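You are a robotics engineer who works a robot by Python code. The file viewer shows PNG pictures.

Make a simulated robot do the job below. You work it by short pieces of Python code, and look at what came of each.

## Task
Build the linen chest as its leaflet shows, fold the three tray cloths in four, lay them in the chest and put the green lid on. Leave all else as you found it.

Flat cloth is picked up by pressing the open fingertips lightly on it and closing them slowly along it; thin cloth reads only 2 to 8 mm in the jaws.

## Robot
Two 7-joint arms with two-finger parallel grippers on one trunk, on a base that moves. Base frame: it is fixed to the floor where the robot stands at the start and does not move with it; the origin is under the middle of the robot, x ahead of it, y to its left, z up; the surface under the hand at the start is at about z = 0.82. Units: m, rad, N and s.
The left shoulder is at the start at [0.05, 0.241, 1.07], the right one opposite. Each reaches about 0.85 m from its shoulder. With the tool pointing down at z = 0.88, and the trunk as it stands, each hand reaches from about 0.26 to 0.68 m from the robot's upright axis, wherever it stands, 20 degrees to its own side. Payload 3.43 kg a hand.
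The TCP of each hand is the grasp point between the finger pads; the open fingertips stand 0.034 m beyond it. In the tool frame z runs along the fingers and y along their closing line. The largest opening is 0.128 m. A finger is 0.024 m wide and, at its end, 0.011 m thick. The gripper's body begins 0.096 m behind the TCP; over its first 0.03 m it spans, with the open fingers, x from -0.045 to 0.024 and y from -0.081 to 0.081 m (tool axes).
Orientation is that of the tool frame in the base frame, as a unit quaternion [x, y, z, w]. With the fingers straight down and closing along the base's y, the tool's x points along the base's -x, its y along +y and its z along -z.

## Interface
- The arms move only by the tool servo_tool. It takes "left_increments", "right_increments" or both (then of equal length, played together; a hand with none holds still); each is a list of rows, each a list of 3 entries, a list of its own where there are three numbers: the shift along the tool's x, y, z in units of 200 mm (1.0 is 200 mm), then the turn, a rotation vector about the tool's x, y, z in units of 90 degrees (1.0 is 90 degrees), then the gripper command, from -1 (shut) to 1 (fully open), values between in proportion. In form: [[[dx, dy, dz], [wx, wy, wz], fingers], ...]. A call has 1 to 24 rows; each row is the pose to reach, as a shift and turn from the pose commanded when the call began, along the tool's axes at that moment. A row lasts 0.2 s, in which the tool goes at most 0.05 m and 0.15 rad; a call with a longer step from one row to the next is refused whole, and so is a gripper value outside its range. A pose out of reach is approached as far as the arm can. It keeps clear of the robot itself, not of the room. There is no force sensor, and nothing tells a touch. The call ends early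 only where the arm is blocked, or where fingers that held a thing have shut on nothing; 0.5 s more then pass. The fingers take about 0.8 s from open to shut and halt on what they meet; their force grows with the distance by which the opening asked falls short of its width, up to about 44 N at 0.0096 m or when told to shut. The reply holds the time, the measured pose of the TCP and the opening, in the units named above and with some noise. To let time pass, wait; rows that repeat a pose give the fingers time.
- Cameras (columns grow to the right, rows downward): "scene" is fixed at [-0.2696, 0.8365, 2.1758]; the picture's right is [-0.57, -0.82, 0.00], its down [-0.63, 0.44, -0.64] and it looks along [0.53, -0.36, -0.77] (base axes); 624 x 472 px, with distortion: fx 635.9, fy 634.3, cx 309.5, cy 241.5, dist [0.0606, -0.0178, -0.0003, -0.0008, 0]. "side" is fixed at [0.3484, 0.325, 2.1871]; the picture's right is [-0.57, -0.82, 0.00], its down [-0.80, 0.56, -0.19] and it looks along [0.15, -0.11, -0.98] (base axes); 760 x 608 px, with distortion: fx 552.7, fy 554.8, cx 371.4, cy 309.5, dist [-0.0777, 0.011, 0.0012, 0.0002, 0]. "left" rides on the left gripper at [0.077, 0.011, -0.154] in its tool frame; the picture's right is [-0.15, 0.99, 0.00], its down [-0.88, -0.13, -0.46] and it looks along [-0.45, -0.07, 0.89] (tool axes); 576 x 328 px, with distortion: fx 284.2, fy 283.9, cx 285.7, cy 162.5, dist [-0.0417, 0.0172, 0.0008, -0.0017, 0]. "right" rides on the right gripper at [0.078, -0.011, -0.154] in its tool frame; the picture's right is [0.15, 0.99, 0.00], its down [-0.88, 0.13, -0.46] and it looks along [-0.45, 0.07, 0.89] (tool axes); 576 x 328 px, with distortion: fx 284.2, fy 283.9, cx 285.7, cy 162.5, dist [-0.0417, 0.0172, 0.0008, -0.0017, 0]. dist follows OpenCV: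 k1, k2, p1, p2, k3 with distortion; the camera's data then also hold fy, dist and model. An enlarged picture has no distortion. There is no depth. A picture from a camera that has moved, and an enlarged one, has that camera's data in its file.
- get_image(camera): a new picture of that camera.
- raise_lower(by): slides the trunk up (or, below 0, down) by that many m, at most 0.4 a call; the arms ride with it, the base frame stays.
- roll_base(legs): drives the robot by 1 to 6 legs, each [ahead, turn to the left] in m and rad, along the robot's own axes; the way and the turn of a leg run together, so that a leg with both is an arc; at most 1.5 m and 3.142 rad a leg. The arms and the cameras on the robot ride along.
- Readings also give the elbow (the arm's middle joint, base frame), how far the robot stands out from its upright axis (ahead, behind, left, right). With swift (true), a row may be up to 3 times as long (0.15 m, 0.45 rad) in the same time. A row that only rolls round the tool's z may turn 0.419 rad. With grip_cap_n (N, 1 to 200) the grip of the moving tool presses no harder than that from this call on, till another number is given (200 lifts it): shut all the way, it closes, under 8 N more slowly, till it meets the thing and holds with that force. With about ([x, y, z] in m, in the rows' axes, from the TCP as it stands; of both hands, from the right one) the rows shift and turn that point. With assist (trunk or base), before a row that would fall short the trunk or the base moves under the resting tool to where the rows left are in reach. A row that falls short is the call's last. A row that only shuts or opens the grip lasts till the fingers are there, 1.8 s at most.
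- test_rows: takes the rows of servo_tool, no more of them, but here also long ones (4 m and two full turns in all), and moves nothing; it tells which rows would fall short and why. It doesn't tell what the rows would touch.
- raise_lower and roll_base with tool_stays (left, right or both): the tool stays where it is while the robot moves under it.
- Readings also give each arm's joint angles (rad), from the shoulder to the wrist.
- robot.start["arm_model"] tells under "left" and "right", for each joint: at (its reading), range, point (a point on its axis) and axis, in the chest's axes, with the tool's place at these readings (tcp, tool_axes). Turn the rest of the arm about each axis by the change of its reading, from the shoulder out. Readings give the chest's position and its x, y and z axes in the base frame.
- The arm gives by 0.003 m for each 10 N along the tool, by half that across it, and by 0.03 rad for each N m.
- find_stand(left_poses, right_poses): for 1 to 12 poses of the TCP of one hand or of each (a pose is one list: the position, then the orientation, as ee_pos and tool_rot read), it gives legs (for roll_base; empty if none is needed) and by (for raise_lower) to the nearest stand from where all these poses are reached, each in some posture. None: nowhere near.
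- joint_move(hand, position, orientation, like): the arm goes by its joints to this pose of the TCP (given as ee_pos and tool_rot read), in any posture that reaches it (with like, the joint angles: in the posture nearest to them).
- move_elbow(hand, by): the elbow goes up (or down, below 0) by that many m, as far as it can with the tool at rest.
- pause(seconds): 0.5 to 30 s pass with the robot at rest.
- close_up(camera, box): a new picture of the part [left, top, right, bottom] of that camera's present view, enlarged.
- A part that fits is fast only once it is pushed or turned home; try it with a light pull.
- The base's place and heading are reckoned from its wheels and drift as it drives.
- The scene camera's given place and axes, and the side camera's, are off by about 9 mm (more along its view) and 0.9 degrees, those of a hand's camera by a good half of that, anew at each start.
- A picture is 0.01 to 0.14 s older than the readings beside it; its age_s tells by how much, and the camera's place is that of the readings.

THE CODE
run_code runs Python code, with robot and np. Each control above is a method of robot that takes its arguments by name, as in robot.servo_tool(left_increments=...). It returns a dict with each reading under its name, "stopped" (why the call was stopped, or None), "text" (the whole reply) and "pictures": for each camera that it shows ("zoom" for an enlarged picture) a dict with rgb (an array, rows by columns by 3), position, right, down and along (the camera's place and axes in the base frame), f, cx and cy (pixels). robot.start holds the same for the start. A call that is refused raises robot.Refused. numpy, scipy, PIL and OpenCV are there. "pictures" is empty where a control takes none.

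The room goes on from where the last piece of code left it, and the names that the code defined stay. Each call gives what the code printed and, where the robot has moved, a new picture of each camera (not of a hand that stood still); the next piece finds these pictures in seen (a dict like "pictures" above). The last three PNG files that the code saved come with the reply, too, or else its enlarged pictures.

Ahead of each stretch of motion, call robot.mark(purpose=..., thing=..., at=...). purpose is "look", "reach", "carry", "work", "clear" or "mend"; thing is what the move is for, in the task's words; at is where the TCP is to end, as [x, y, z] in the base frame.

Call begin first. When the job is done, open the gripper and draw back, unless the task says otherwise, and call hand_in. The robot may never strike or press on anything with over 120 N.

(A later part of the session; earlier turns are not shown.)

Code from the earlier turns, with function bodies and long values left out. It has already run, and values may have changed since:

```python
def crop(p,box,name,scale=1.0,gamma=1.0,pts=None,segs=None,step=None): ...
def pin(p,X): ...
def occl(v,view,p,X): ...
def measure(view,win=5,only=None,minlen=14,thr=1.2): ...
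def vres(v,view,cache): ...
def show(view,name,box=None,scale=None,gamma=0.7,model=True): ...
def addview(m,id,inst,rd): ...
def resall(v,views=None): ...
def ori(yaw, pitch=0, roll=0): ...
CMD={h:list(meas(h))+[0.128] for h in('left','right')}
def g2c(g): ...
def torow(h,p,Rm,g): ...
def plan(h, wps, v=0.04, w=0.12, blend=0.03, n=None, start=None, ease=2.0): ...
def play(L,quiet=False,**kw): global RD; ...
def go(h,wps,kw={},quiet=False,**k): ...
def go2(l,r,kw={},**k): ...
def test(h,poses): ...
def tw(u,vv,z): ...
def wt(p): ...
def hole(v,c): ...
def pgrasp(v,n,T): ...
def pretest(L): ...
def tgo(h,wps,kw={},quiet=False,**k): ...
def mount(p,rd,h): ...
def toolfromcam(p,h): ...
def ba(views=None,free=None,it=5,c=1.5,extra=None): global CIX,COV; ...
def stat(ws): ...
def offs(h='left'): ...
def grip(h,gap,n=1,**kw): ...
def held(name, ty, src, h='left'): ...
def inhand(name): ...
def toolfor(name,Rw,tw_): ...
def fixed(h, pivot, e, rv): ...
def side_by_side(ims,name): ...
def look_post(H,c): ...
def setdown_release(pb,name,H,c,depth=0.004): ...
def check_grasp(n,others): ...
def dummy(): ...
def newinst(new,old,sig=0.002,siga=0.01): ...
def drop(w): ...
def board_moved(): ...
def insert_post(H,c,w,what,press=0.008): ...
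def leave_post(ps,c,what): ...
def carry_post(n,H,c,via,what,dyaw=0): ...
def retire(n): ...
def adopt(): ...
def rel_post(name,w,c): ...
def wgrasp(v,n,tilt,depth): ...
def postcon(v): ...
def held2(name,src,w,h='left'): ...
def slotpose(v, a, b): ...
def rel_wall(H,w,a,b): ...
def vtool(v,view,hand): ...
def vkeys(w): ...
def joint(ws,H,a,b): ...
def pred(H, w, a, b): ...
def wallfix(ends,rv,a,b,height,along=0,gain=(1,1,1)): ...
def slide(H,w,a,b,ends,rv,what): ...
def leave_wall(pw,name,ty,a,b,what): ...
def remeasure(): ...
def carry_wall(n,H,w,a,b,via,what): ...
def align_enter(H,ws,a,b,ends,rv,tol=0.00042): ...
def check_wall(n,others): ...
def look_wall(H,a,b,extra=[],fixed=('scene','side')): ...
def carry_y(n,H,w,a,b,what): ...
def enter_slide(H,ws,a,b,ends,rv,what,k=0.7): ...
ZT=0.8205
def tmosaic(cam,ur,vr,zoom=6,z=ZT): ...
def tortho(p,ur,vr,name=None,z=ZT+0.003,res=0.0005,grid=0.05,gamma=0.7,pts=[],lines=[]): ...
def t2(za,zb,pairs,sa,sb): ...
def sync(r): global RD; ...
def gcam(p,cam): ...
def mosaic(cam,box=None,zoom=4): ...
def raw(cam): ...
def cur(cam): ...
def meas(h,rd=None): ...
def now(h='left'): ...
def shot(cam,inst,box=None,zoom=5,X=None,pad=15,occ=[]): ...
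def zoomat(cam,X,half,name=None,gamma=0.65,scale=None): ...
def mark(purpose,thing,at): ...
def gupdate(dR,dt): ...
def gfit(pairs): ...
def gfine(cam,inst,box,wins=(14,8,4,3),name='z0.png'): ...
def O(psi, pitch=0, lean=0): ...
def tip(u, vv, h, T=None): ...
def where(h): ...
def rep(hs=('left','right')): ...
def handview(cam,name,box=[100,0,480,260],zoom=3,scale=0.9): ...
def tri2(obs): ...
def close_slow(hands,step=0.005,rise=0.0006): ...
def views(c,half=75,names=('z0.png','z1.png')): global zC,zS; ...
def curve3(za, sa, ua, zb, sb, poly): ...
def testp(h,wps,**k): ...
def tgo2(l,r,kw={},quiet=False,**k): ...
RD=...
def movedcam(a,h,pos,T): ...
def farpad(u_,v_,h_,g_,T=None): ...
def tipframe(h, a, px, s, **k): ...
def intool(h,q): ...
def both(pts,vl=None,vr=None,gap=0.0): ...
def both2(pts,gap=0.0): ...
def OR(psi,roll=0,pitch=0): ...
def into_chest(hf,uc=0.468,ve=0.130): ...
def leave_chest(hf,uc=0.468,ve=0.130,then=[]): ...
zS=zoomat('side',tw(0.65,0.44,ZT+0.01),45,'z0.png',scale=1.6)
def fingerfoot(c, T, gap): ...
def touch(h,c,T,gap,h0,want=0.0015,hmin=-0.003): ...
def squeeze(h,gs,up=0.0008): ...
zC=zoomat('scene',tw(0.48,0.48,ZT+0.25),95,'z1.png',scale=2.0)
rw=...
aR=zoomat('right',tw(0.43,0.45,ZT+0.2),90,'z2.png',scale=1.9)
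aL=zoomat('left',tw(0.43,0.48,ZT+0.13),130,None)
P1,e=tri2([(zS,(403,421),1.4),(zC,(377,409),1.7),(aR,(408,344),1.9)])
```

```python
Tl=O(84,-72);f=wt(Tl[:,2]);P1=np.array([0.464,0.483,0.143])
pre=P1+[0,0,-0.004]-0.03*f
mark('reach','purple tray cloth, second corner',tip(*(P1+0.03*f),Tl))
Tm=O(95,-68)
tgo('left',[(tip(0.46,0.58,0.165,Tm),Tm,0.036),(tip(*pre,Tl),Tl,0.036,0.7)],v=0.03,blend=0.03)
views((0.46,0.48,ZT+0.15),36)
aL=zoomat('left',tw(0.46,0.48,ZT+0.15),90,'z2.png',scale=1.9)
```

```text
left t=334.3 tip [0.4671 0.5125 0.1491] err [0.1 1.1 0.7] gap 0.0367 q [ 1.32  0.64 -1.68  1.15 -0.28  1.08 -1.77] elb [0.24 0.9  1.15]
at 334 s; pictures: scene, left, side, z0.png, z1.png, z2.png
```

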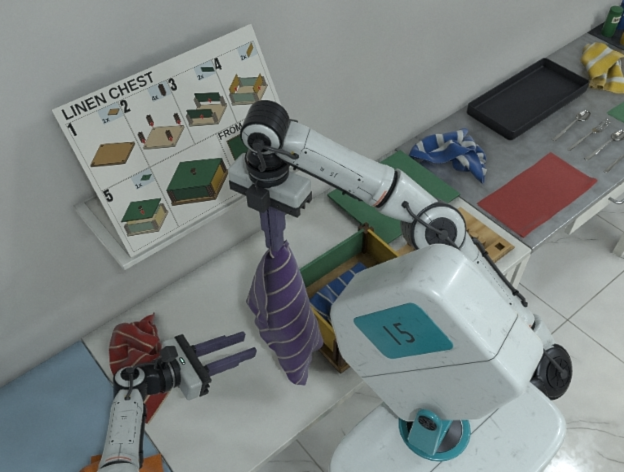

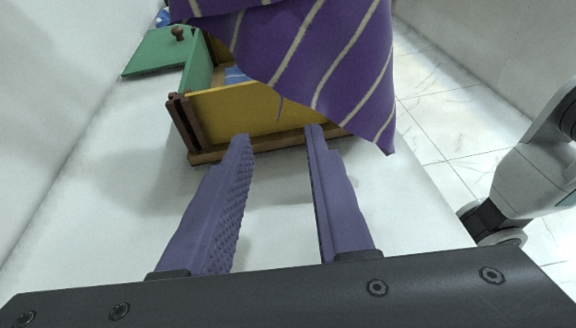

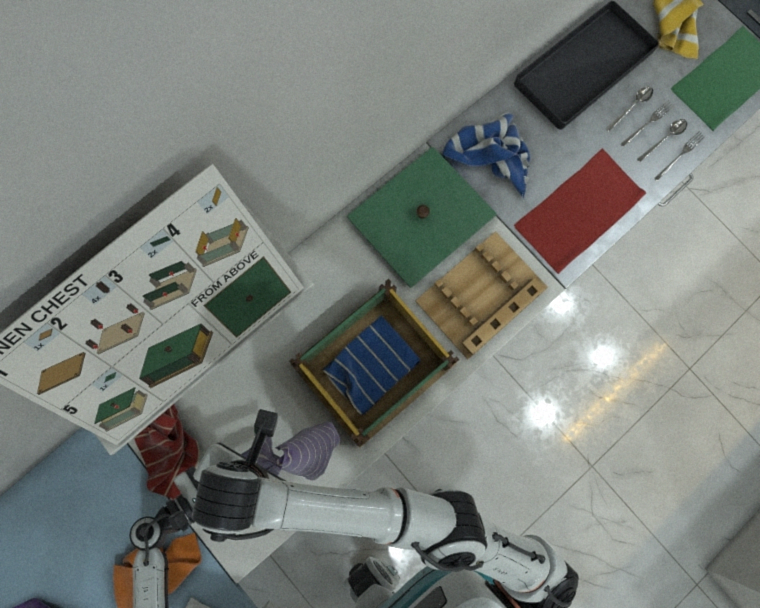

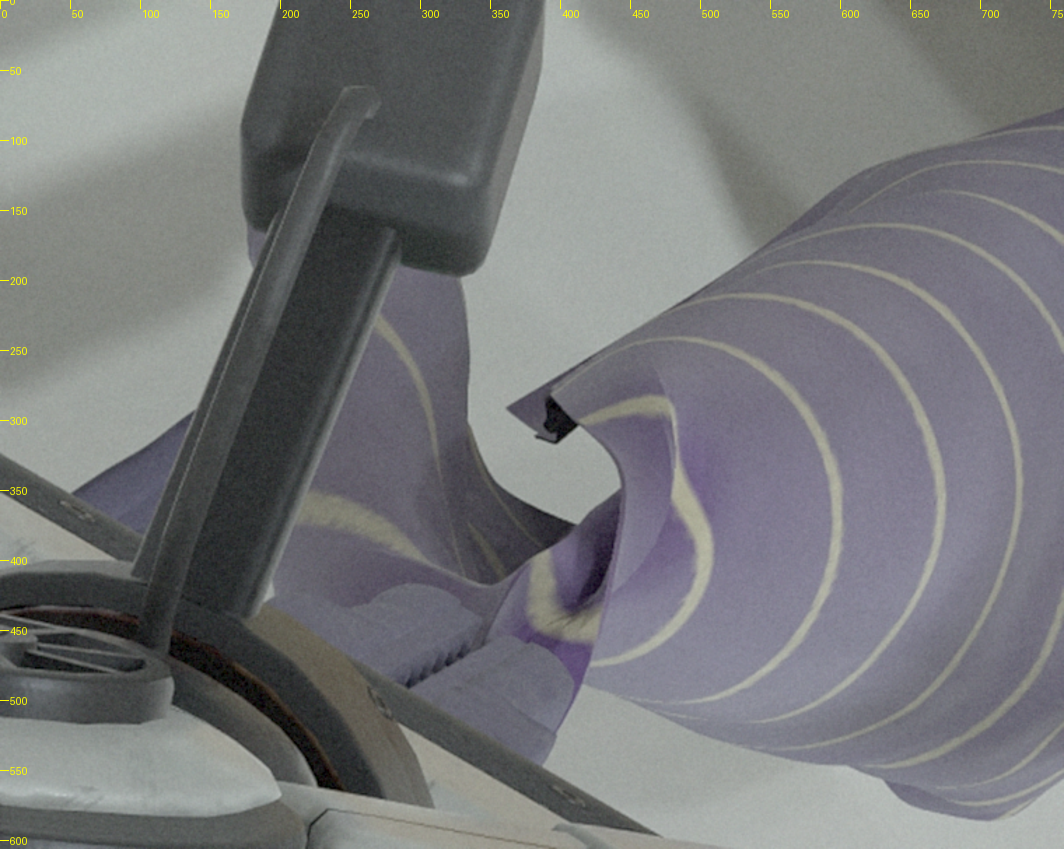

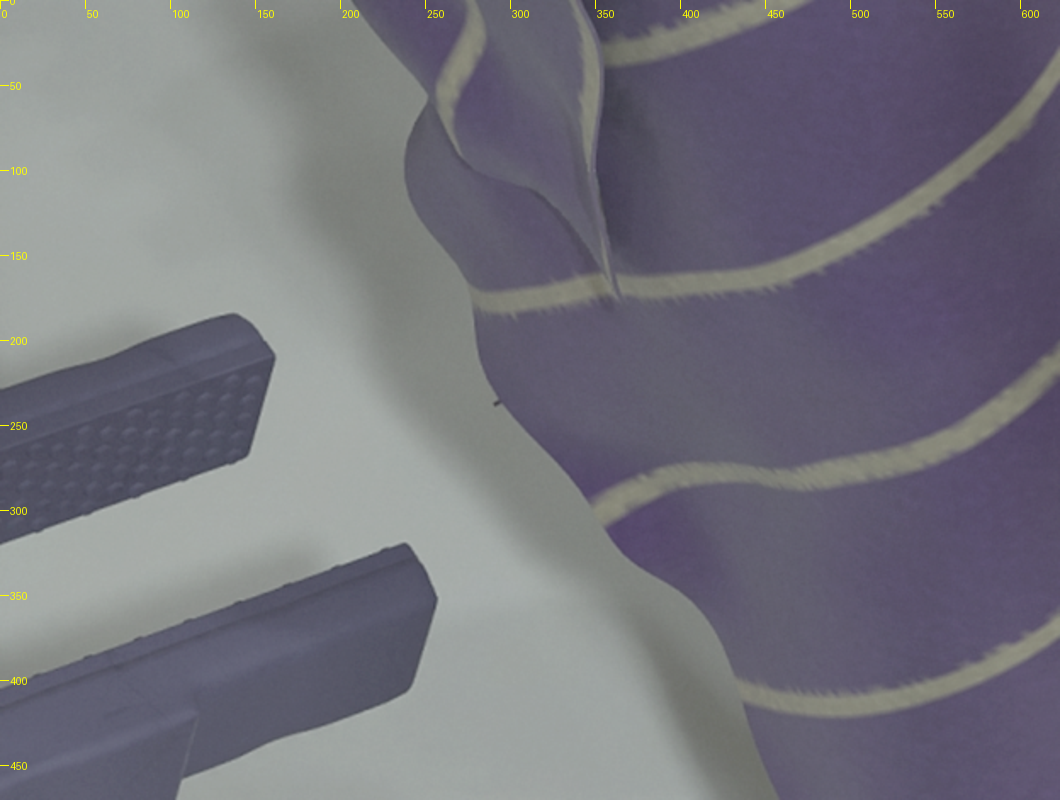

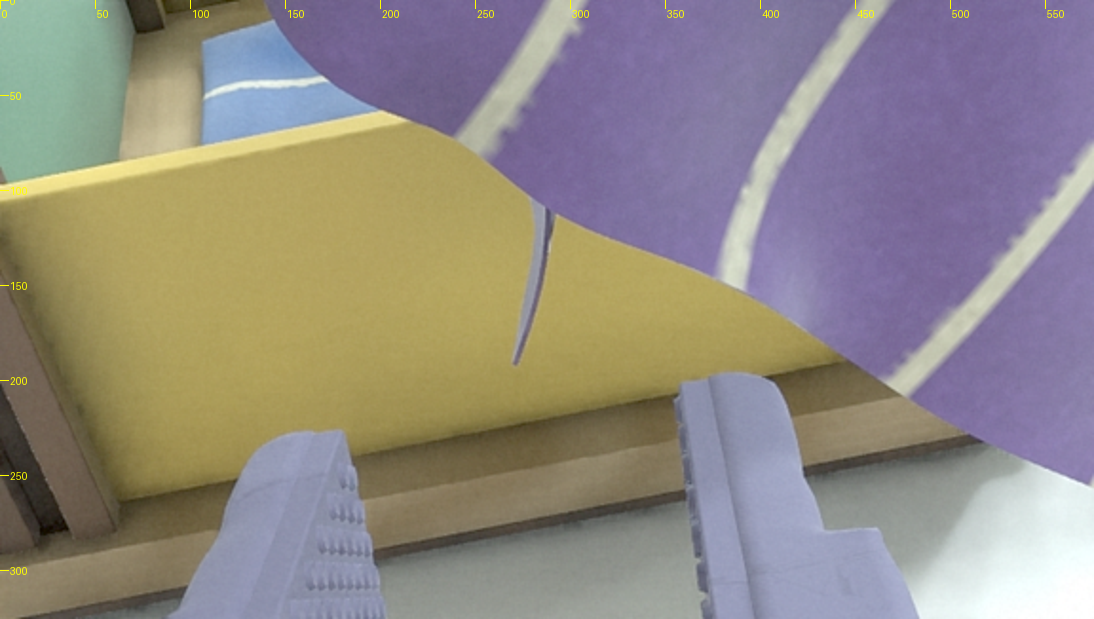

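```python
q,e=tri2([(aL,(515,365),1.9),(zC,(494,404),1.7)]);print(q,e,intool('left',q))
for a_,b_ in [((735,288),(597,515)),((475,148),(472,297))]:
    q2,e=tri2([(aL,a_,1.9),(zC,b_,1.7)]);print(q2,e,intool('left',q2))
t_=intool('left',q);T=CMD['left'][1];p0_=CMD['left'][0].copy()
pA=p0_+T@np.array([t_[0]-0.004,t_[1]-0.002,t_[2]+0.028])
pB=p0_+T@np.array([t_[0]+0.008,t_[1],t_[2]+0.028])
tgo('left',[(pA,T,0.033,0.6)],v=0.03,quiet=True)
aL=zoomat('left',pA+0.02*T[:,2],90,'z2.png',scale=1.9)
zC=zoomat('scene',pA+0.02*T[:,2],36,'z1.png',scale=1.7)
```

```text
[0.4654 0.4831 0.1453] [0.0001, 0.0001] [ 0.0054 -0.0013  0.0292]
[0.4366 0.4851 0.152 ] [0.0005, 0.0005] [0.012  0.0276 0.028 ]
[0.4649 0.4847 0.1777] [0.0001, 0.0001] [ 0.0358 -0.0005  0.0177]
at 336 s; pictures: scene, left, side, z2.png, z1.png
```

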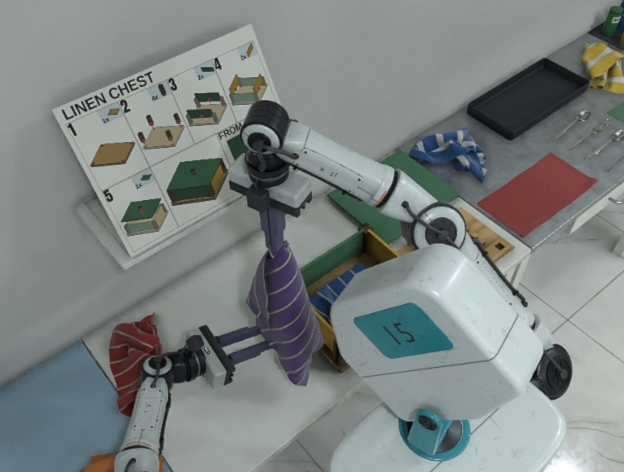

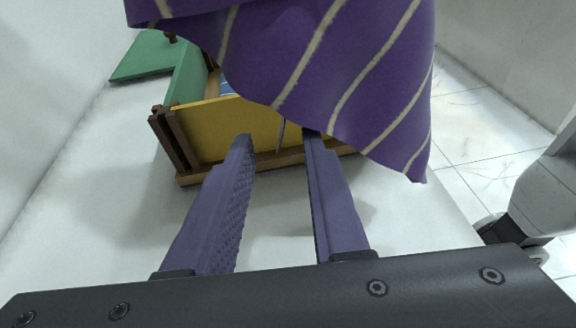

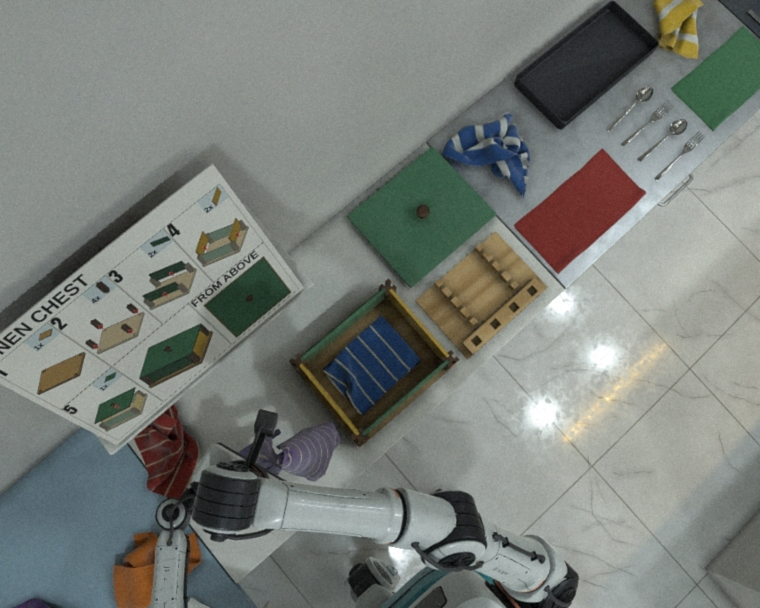

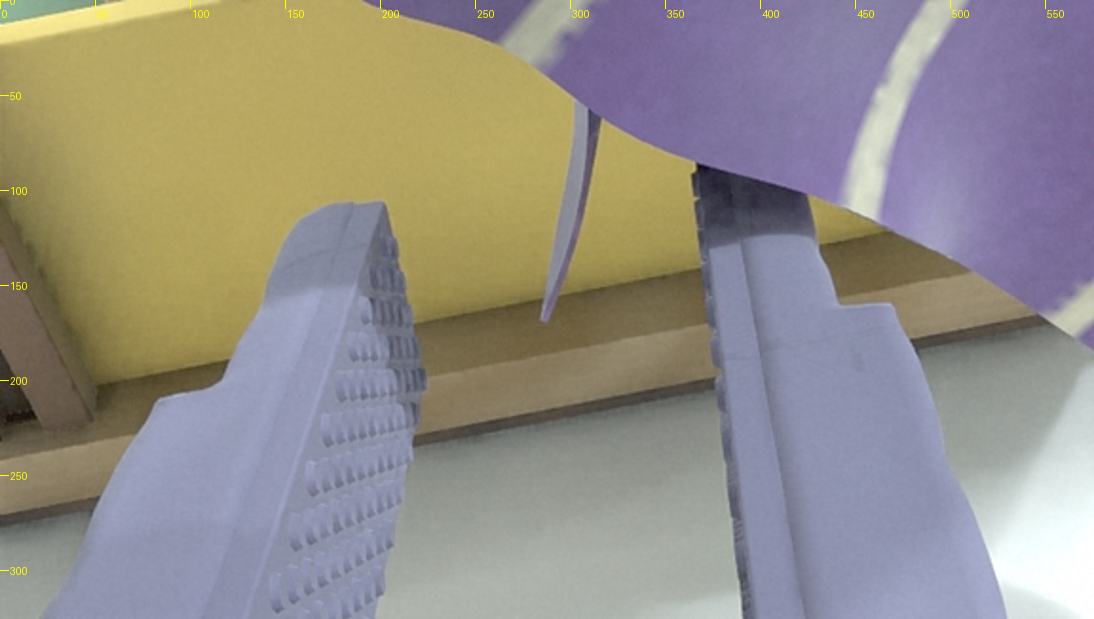

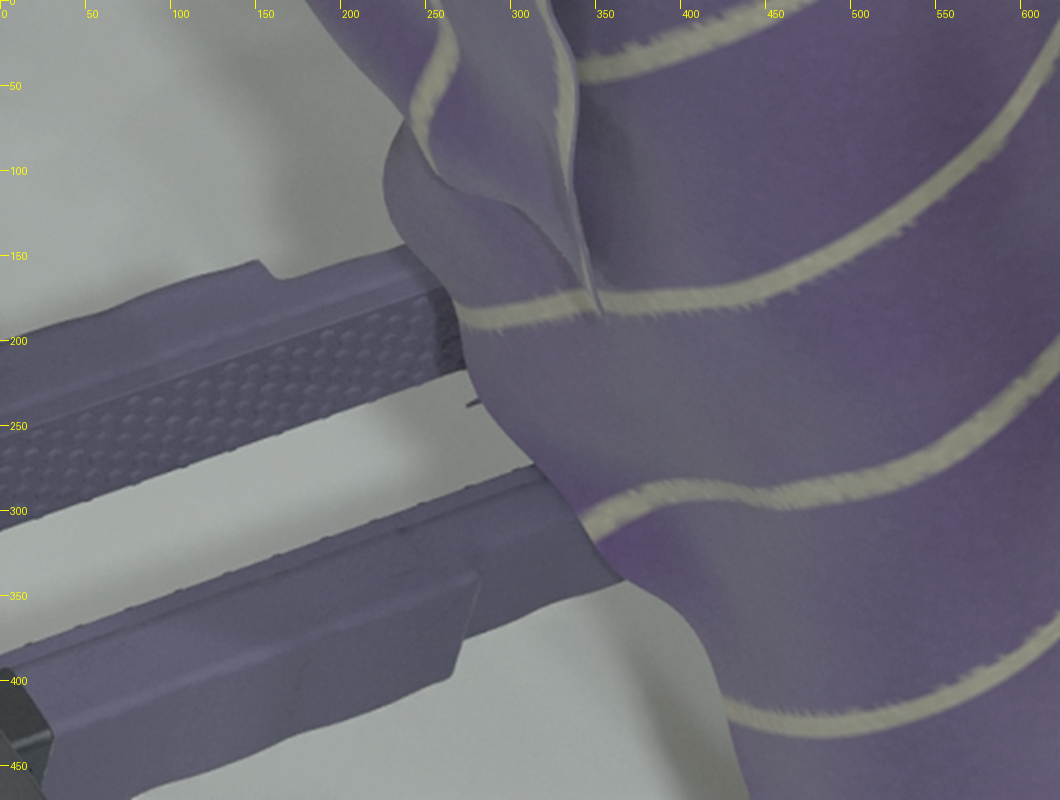

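```python
pB=pB+T@np.array([0.001,0,0.002])
play({'left':[(pA+(pB-pA)*a_,T,g_) for a_,g_ in [(0.2,0.026),(0.6,0.016),(1,0.0),(1,0.0)]]});grip('left',0.0,quiet=True)
aL=zoomat('left',pB+0.02*T[:,2],90,'z2.png',scale=1.9)
print(RD['left_finger_gap'])
if RD['left_finger_gap']>0.0008:
    PL,PR=14,-10
    Tl=O(90,PL,8);Tr=O(-90,PR,8)
    lw=[(tip(0.465,0.53,0.175,O(88,-66)),O(88,-66),0.0),(tip(0.41,0.66,0.27,O(90,-28,4)),O(90,-28,4),0.0),(tip(0.36,0.742,0.35,Tl),Tl,0.0)]
    rw=[(tip(0.41,0.435,0.47,O(-180,-3,3)),O(-180,-3,3),0.0),(tip(0.385,0.405,0.42,O(-125,-7,6)),O(-125,-7,6),0.0),(tip(0.36,0.387,0.35,Tr),Tr,0.0)]
    Lp=plan('left',lw,v=0.03,w=0.11,blend=0.05,n=28);Rp=plan('right',rw,v=0.03,w=0.11,blend=0.05,n=28)
    print([round(float(np.linalg.norm(a[0]+0.02*a[1][:,2]-b[0]-0.02*b[1][:,2])),3) for a,b in zip(Lp,Rp)])
    print(pretest({'left':Lp,'right':Rp}))
```

```text
left t=336.8 tip [0.4618 0.4516 0.1444] err [-0.1  0.8  0.7] gap 0.0015 q [ 1.32  0.54 -1.69  1.18 -0.28  0.95 -1.74] elb [0.25 0.87 1.14]
0.0015
[0.351, 0.345, 0.34, 0.334, 0.329, 0.324, 0.32, 0.315, 0.311, 0.307, 0.304, 0.302, 0.301, 0.3, 0.301, 0.302, 0.304, 0.306, 0.309, 0.312, 0.315, 0.319, 0.323, 0.329, 0.335, 0.342, 0.35, 0.354]
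True
at 338 s; pictures: scene, left, side, z2.png
```

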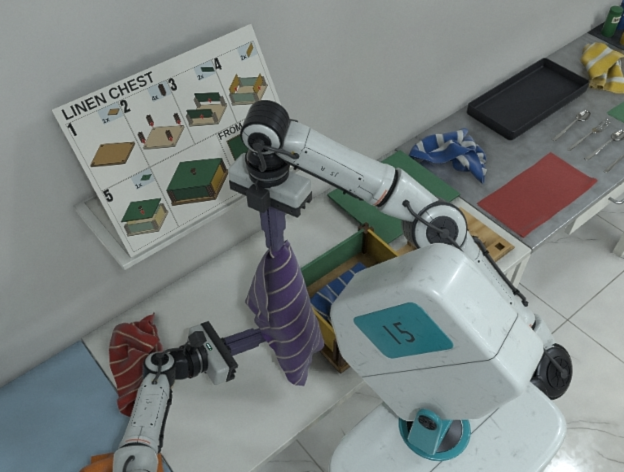

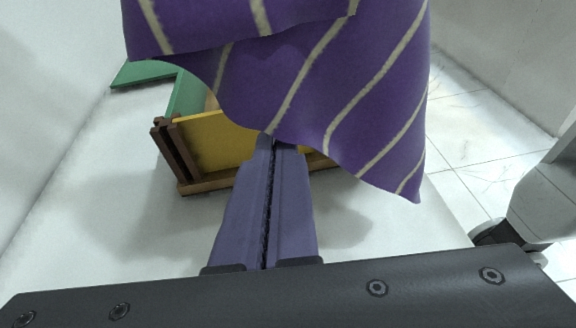

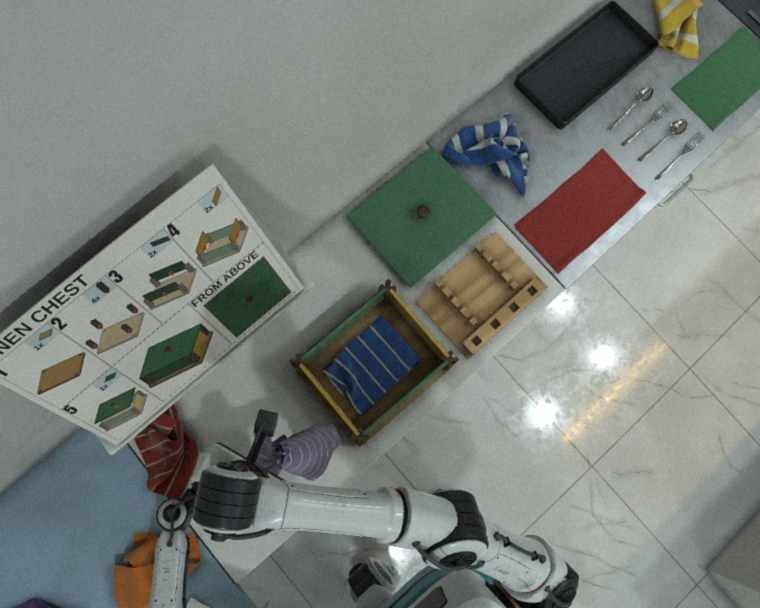

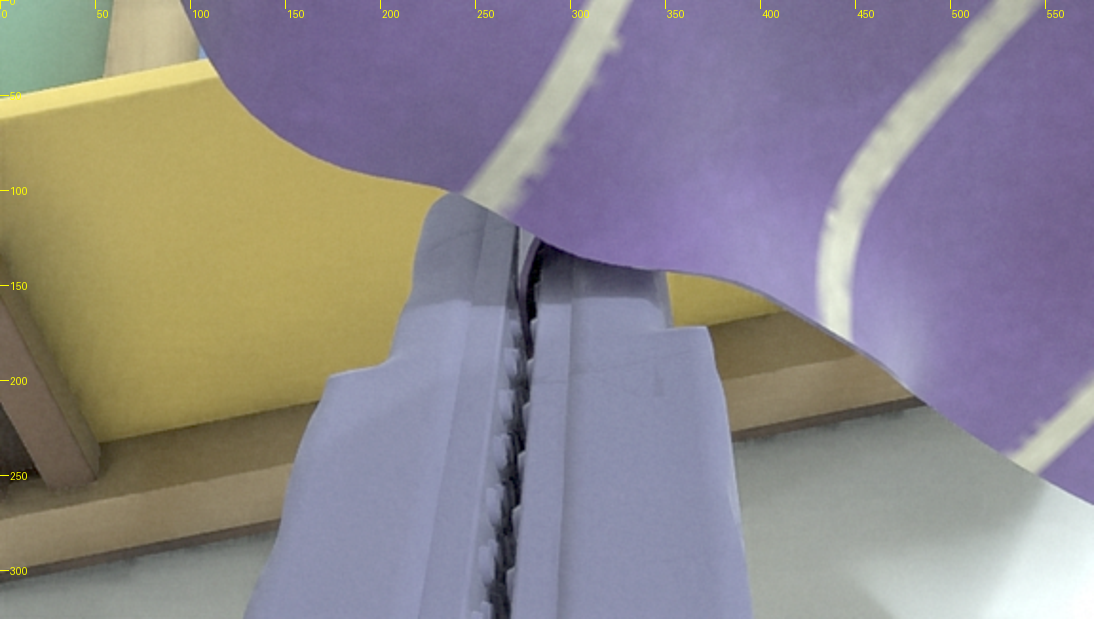

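```python
mark('work','purple tray cloth',tip(0.36,0.742,0.35,Tl))
lw=[(tip(0.485,0.49,0.16,O(84,-70)),O(84,-70),0.0),(tip(0.475,0.55,0.19,O(88,-62)),O(88,-62),0.0)]
rw=[(tip(0.41,0.445,0.478,O(-180,-3,3)),O(-180,-3,3),0.0),(tip(0.405,0.435,0.465,O(-110,-8,6)),O(-110,-8,6),0.0)]
tgo2(lw,rw,v=0.03,w=0.13,blend=0.04)
views((0.43,0.48,ZT+0.25),95)
```

```text
left t=342.2 tip [0.4753 0.5507 0.19  ] err [ 0.2  0.8 -0.1] gap 0.0015 q [ 1.54  0.76 -1.78  1.32 -0.39  1.01 -1.54] elb [0.22 0.93 1.2 ]
right t=342.2 tip [0.405  0.4348 0.4659] err [-0.1 -0.3  0.9] gap 0.0019 q [ 2.33  0.29 -1.62  1.2  -0.99  1.78 -0.22] elb [0.21 0.17 1.42]
at 344 s; pictures: scene, right, left, side, z0.png, z1.png
```

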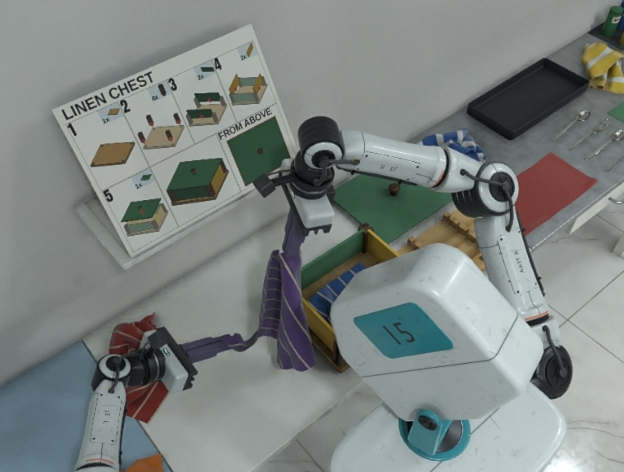

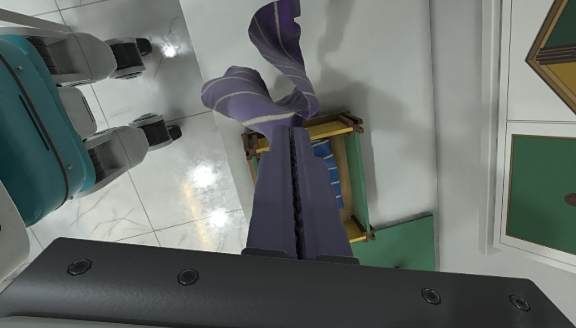

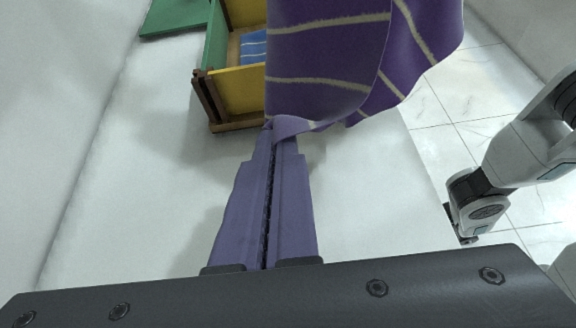

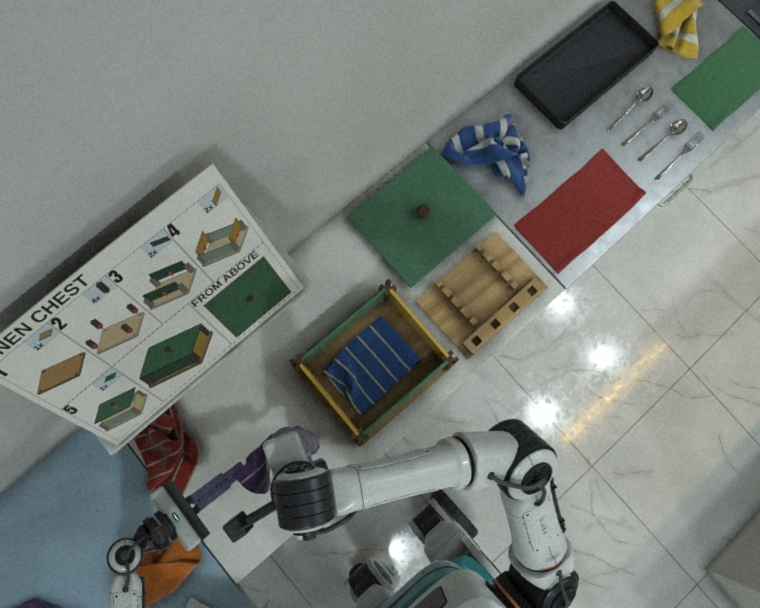

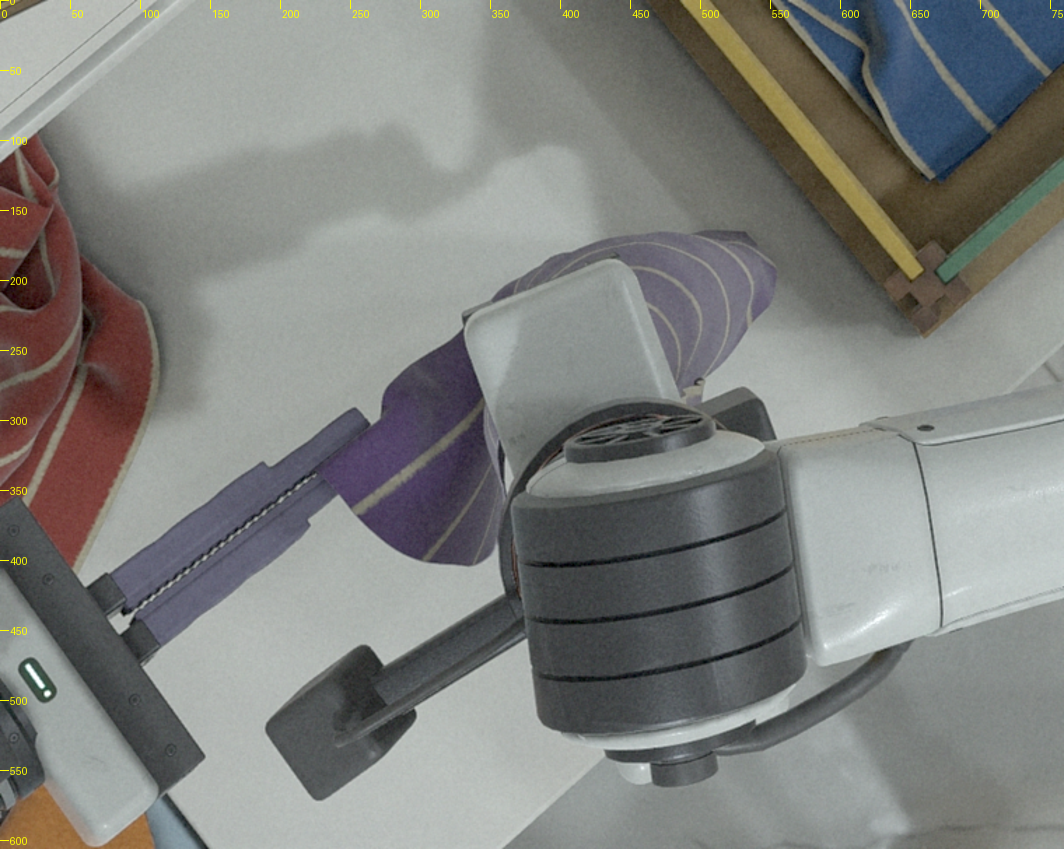

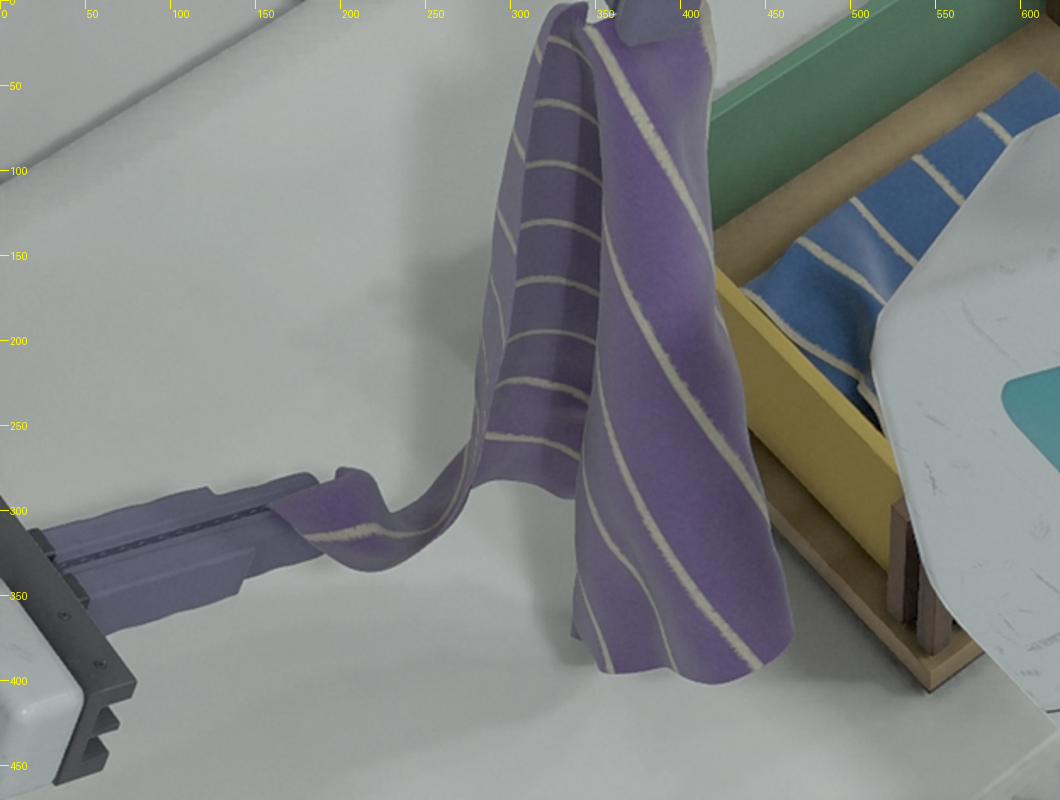

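```python
lw=[(tip(0.41,0.67,0.28,O(90,-24,4)),O(90,-24,4),0.0),(tip(0.35,0.745,0.35,Tl),Tl,0.0)]
rw=[(tip(0.38,0.41,0.41,O(-98,-9,7)),O(-98,-9,7),0.0),(tip(0.35,0.388,0.35,Tr),Tr,0.0)]
tgo2(lw,rw,v=0.03,w=0.11,blend=0.06)
views((0.36,0.56,ZT+0.26),125)
aR=zoomat('right',CMD['right'][0]+[0,0.03,-0.02],130,'z2.png',scale=1.6)
```

```text
left t=349.8 tip [0.3506 0.7466 0.3499] err [ 0.8  1.5 -0.1] gap 0.0015 q [ 2.6   0.7  -2.14  1.87 -1.08  1.68 -0.64] elb [0.12 0.91 1.42]
right t=349.8 tip [0.3504 0.3885 0.3504] err [0.3 0.5 0.3] gap 0.0019 q [ 2.21  0.66 -1.62  1.84 -1.06  1.55 -0.36] elb [0.2  0.07 1.37]
at 352 s; pictures: scene, right, left, side, z0.png, z1.png, z2.png
```

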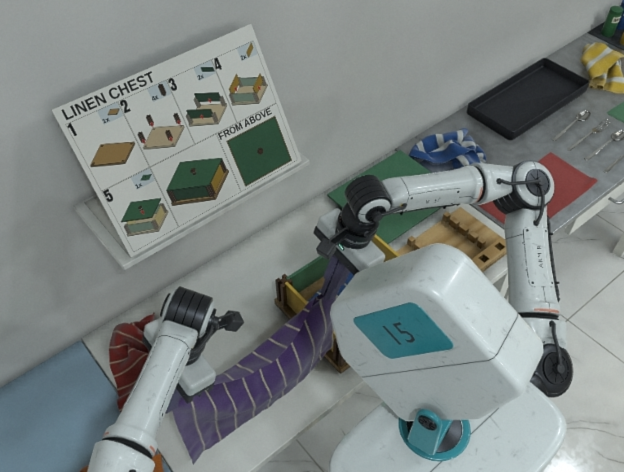

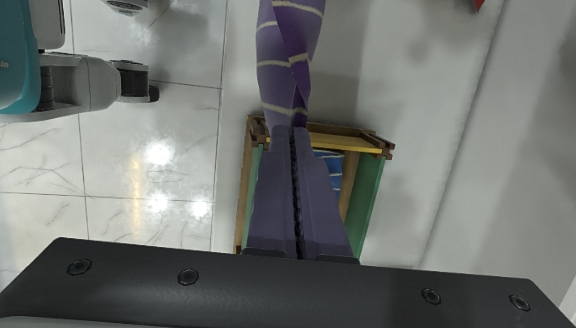

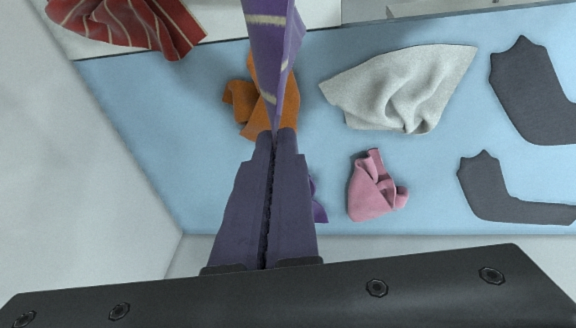

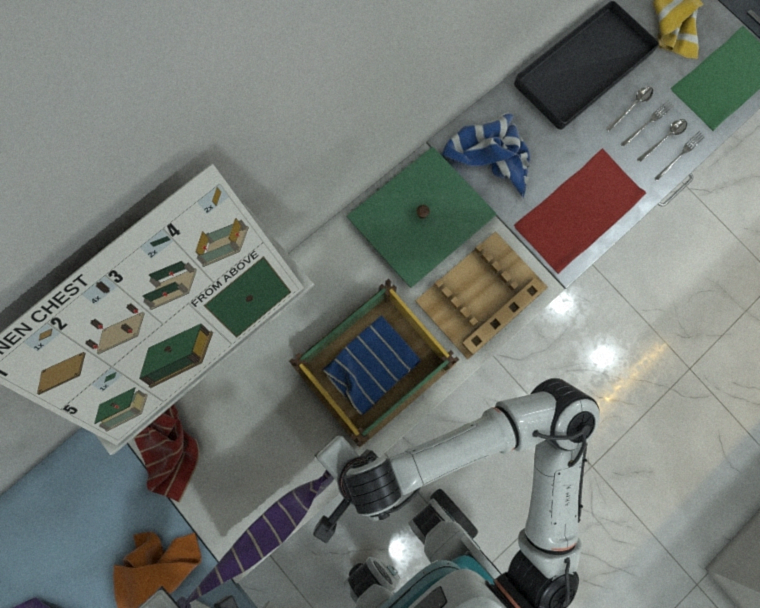

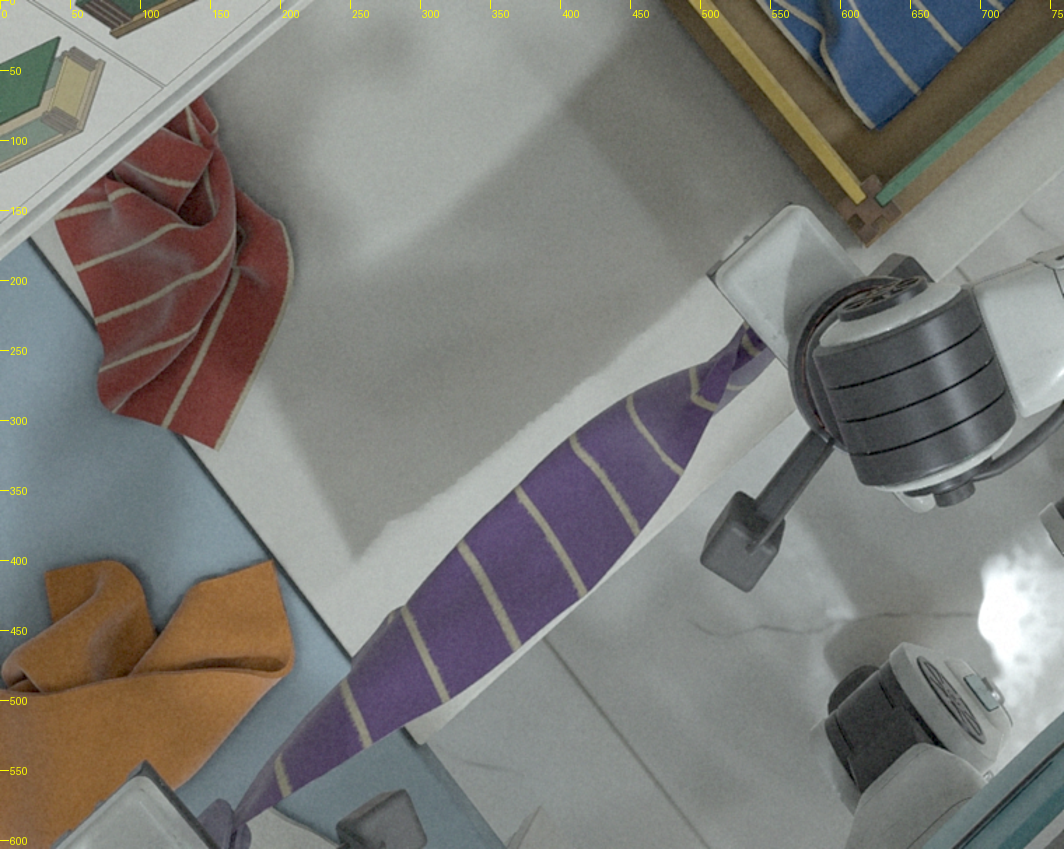

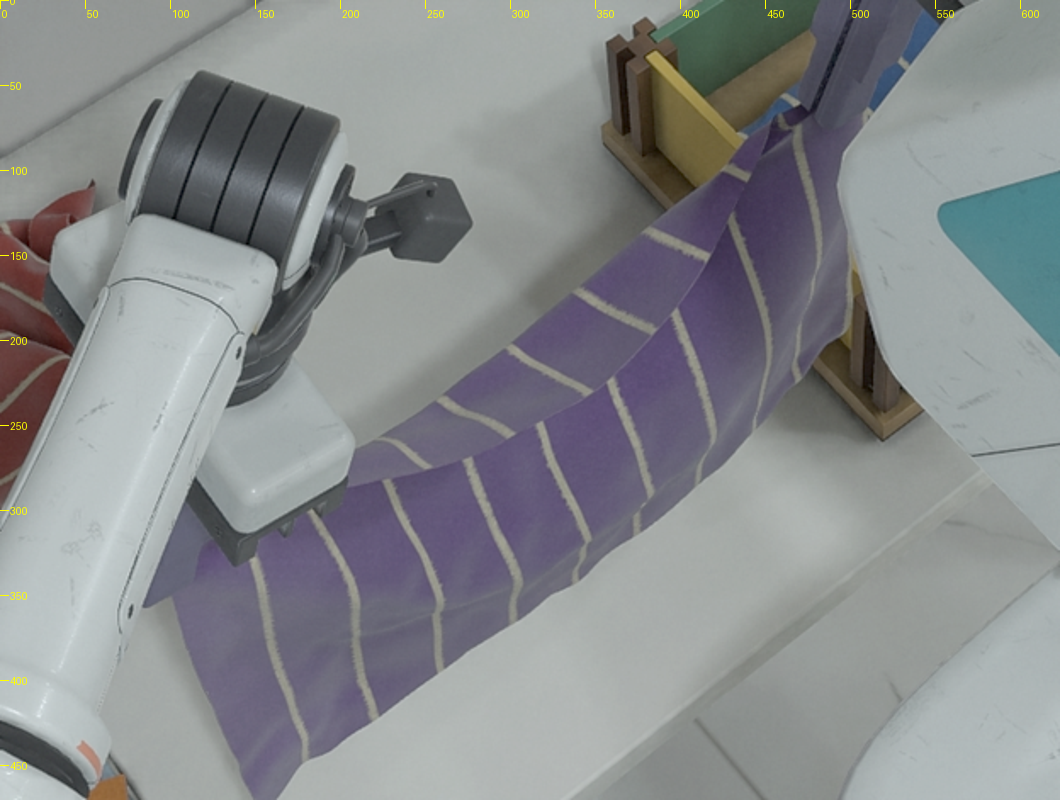

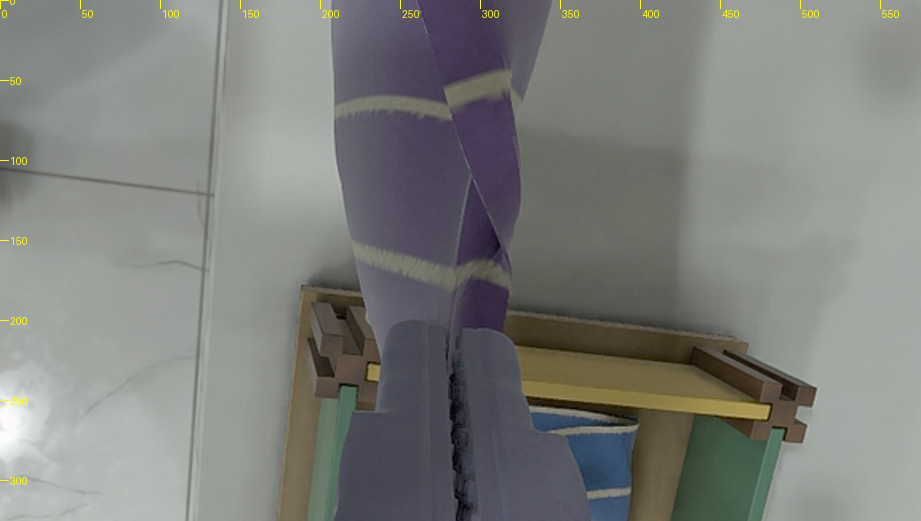

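```python
views((0.36,0.56,ZT+0.26),125)
sd_=[(715,407),(682,472),(639,533),(585,594),(519,648),(448,700)]
sc_=[(748,178),(708,257),(654,331),(590,392),(513,435),(432,468)]
Q_=[]
for a_,b_ in zip(sd_,sc_):
    q,e=tri2([(zS,a_,1.4),(zC,b_,1.7)]);Q_.append(q);print(q,e)
print(np.linalg.norm(np.diff(Q_,axis=0),axis=1))
aL=zoomat('left',CMD['left'][0]+[0,-0.03,-0.02],130,'z2.png',scale=1.6)
```

```text
[0.3446 0.4425 0.3478] [0.0002, 0.0002]
[0.3309 0.4769 0.3343] [0.0001, 0.0001]
[0.3222 0.5142 0.3227] [0.0004, 0.0004]
[0.3174 0.5534 0.3206] [0.0003, 0.0003]
[0.3196 0.5925 0.3258] [0.0002, 0.0002]
[0.3242 0.6303 0.3359] [0.0001, 0.0001]
[0.0394 0.04   0.0395 0.0396 0.0394]
at 352 s; pictures: z0.png, z1.png, z2.png
```

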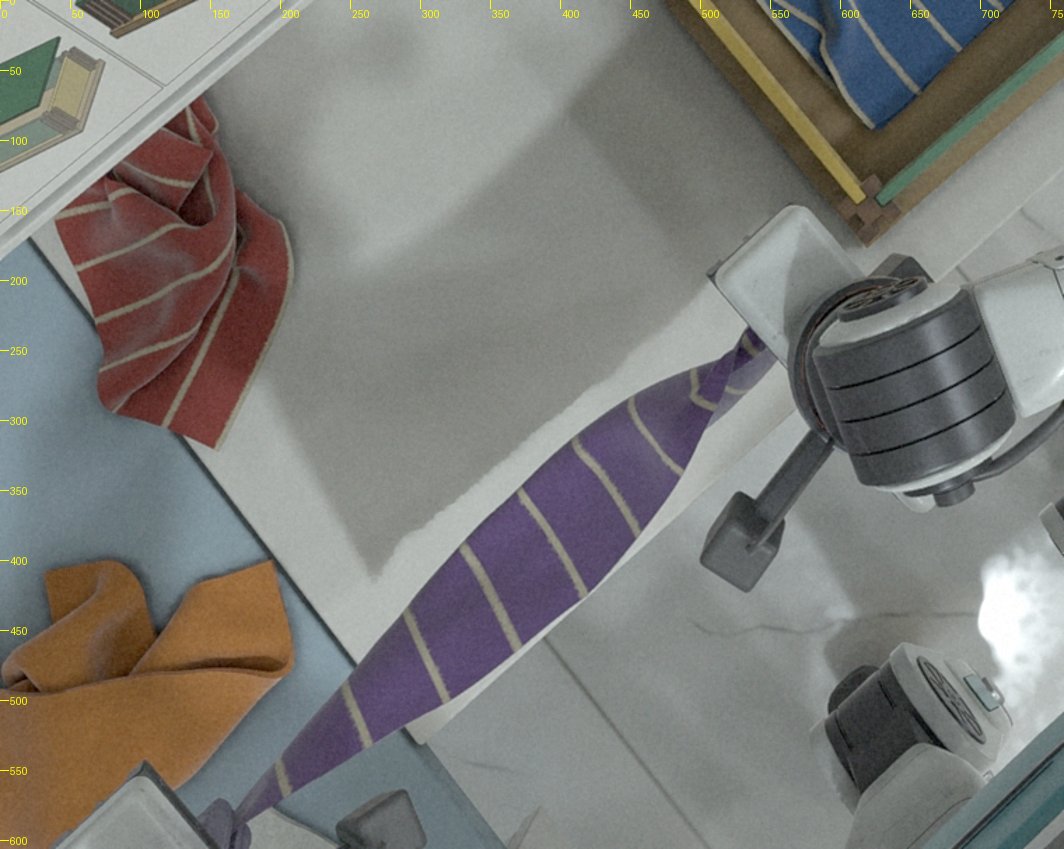

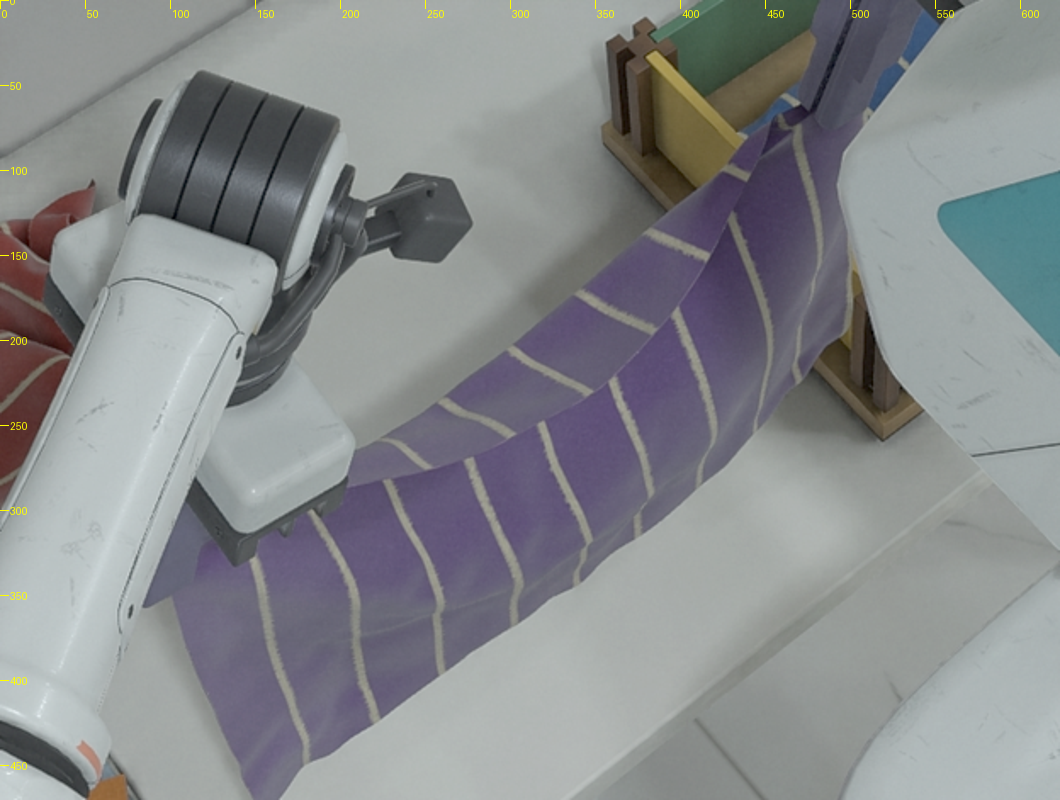

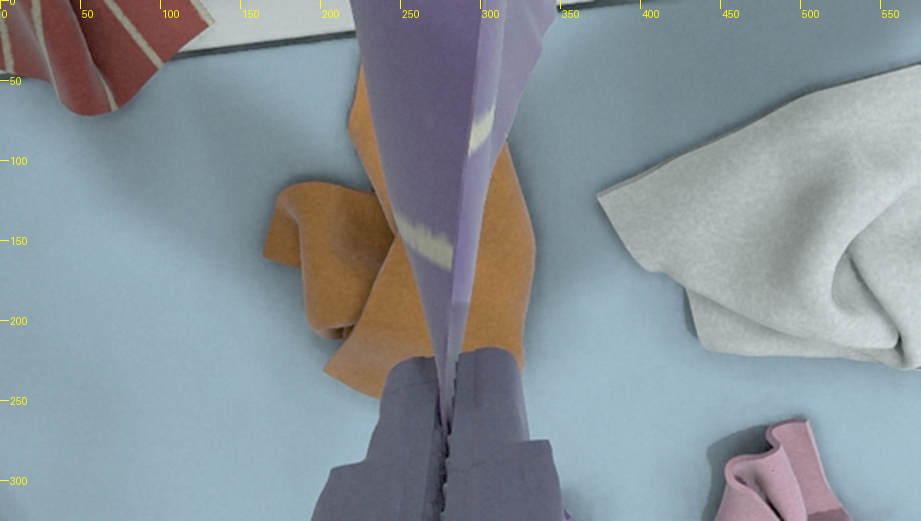

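```python
PL,PR=-3,-10;VL,VR=0.750,0.386
lw,rw=both([(0.33,0.345,-15)])
tgo2(lw,rw,v=0.02,w=0.09)
views((0.34,0.56,ZT+0.28),120)
aR=zoomat('right',CMD['right'][0]+[0,0.03,-0.02],130,'z2.png',scale=1.6)
```

```text
left t=354.0 tip [0.3304 0.7507 0.3449] err [ 0.4  0.8 -0.1] gap 0.0015 q [ 2.41  0.77 -2.12  1.54 -0.8   1.85 -0.89] elb [0.15 0.93 1.38]
right t=354.0 tip [0.3304 0.386  0.345 ] err [0.3 0.  0.1] gap 0.0019 q [ 2.1   0.55 -1.65  1.53 -0.81  1.75 -0.47] elb [0.23 0.1  1.35]
at 355 s; pictures: scene, right, left, side, z0.png, z1.png, z2.png
```

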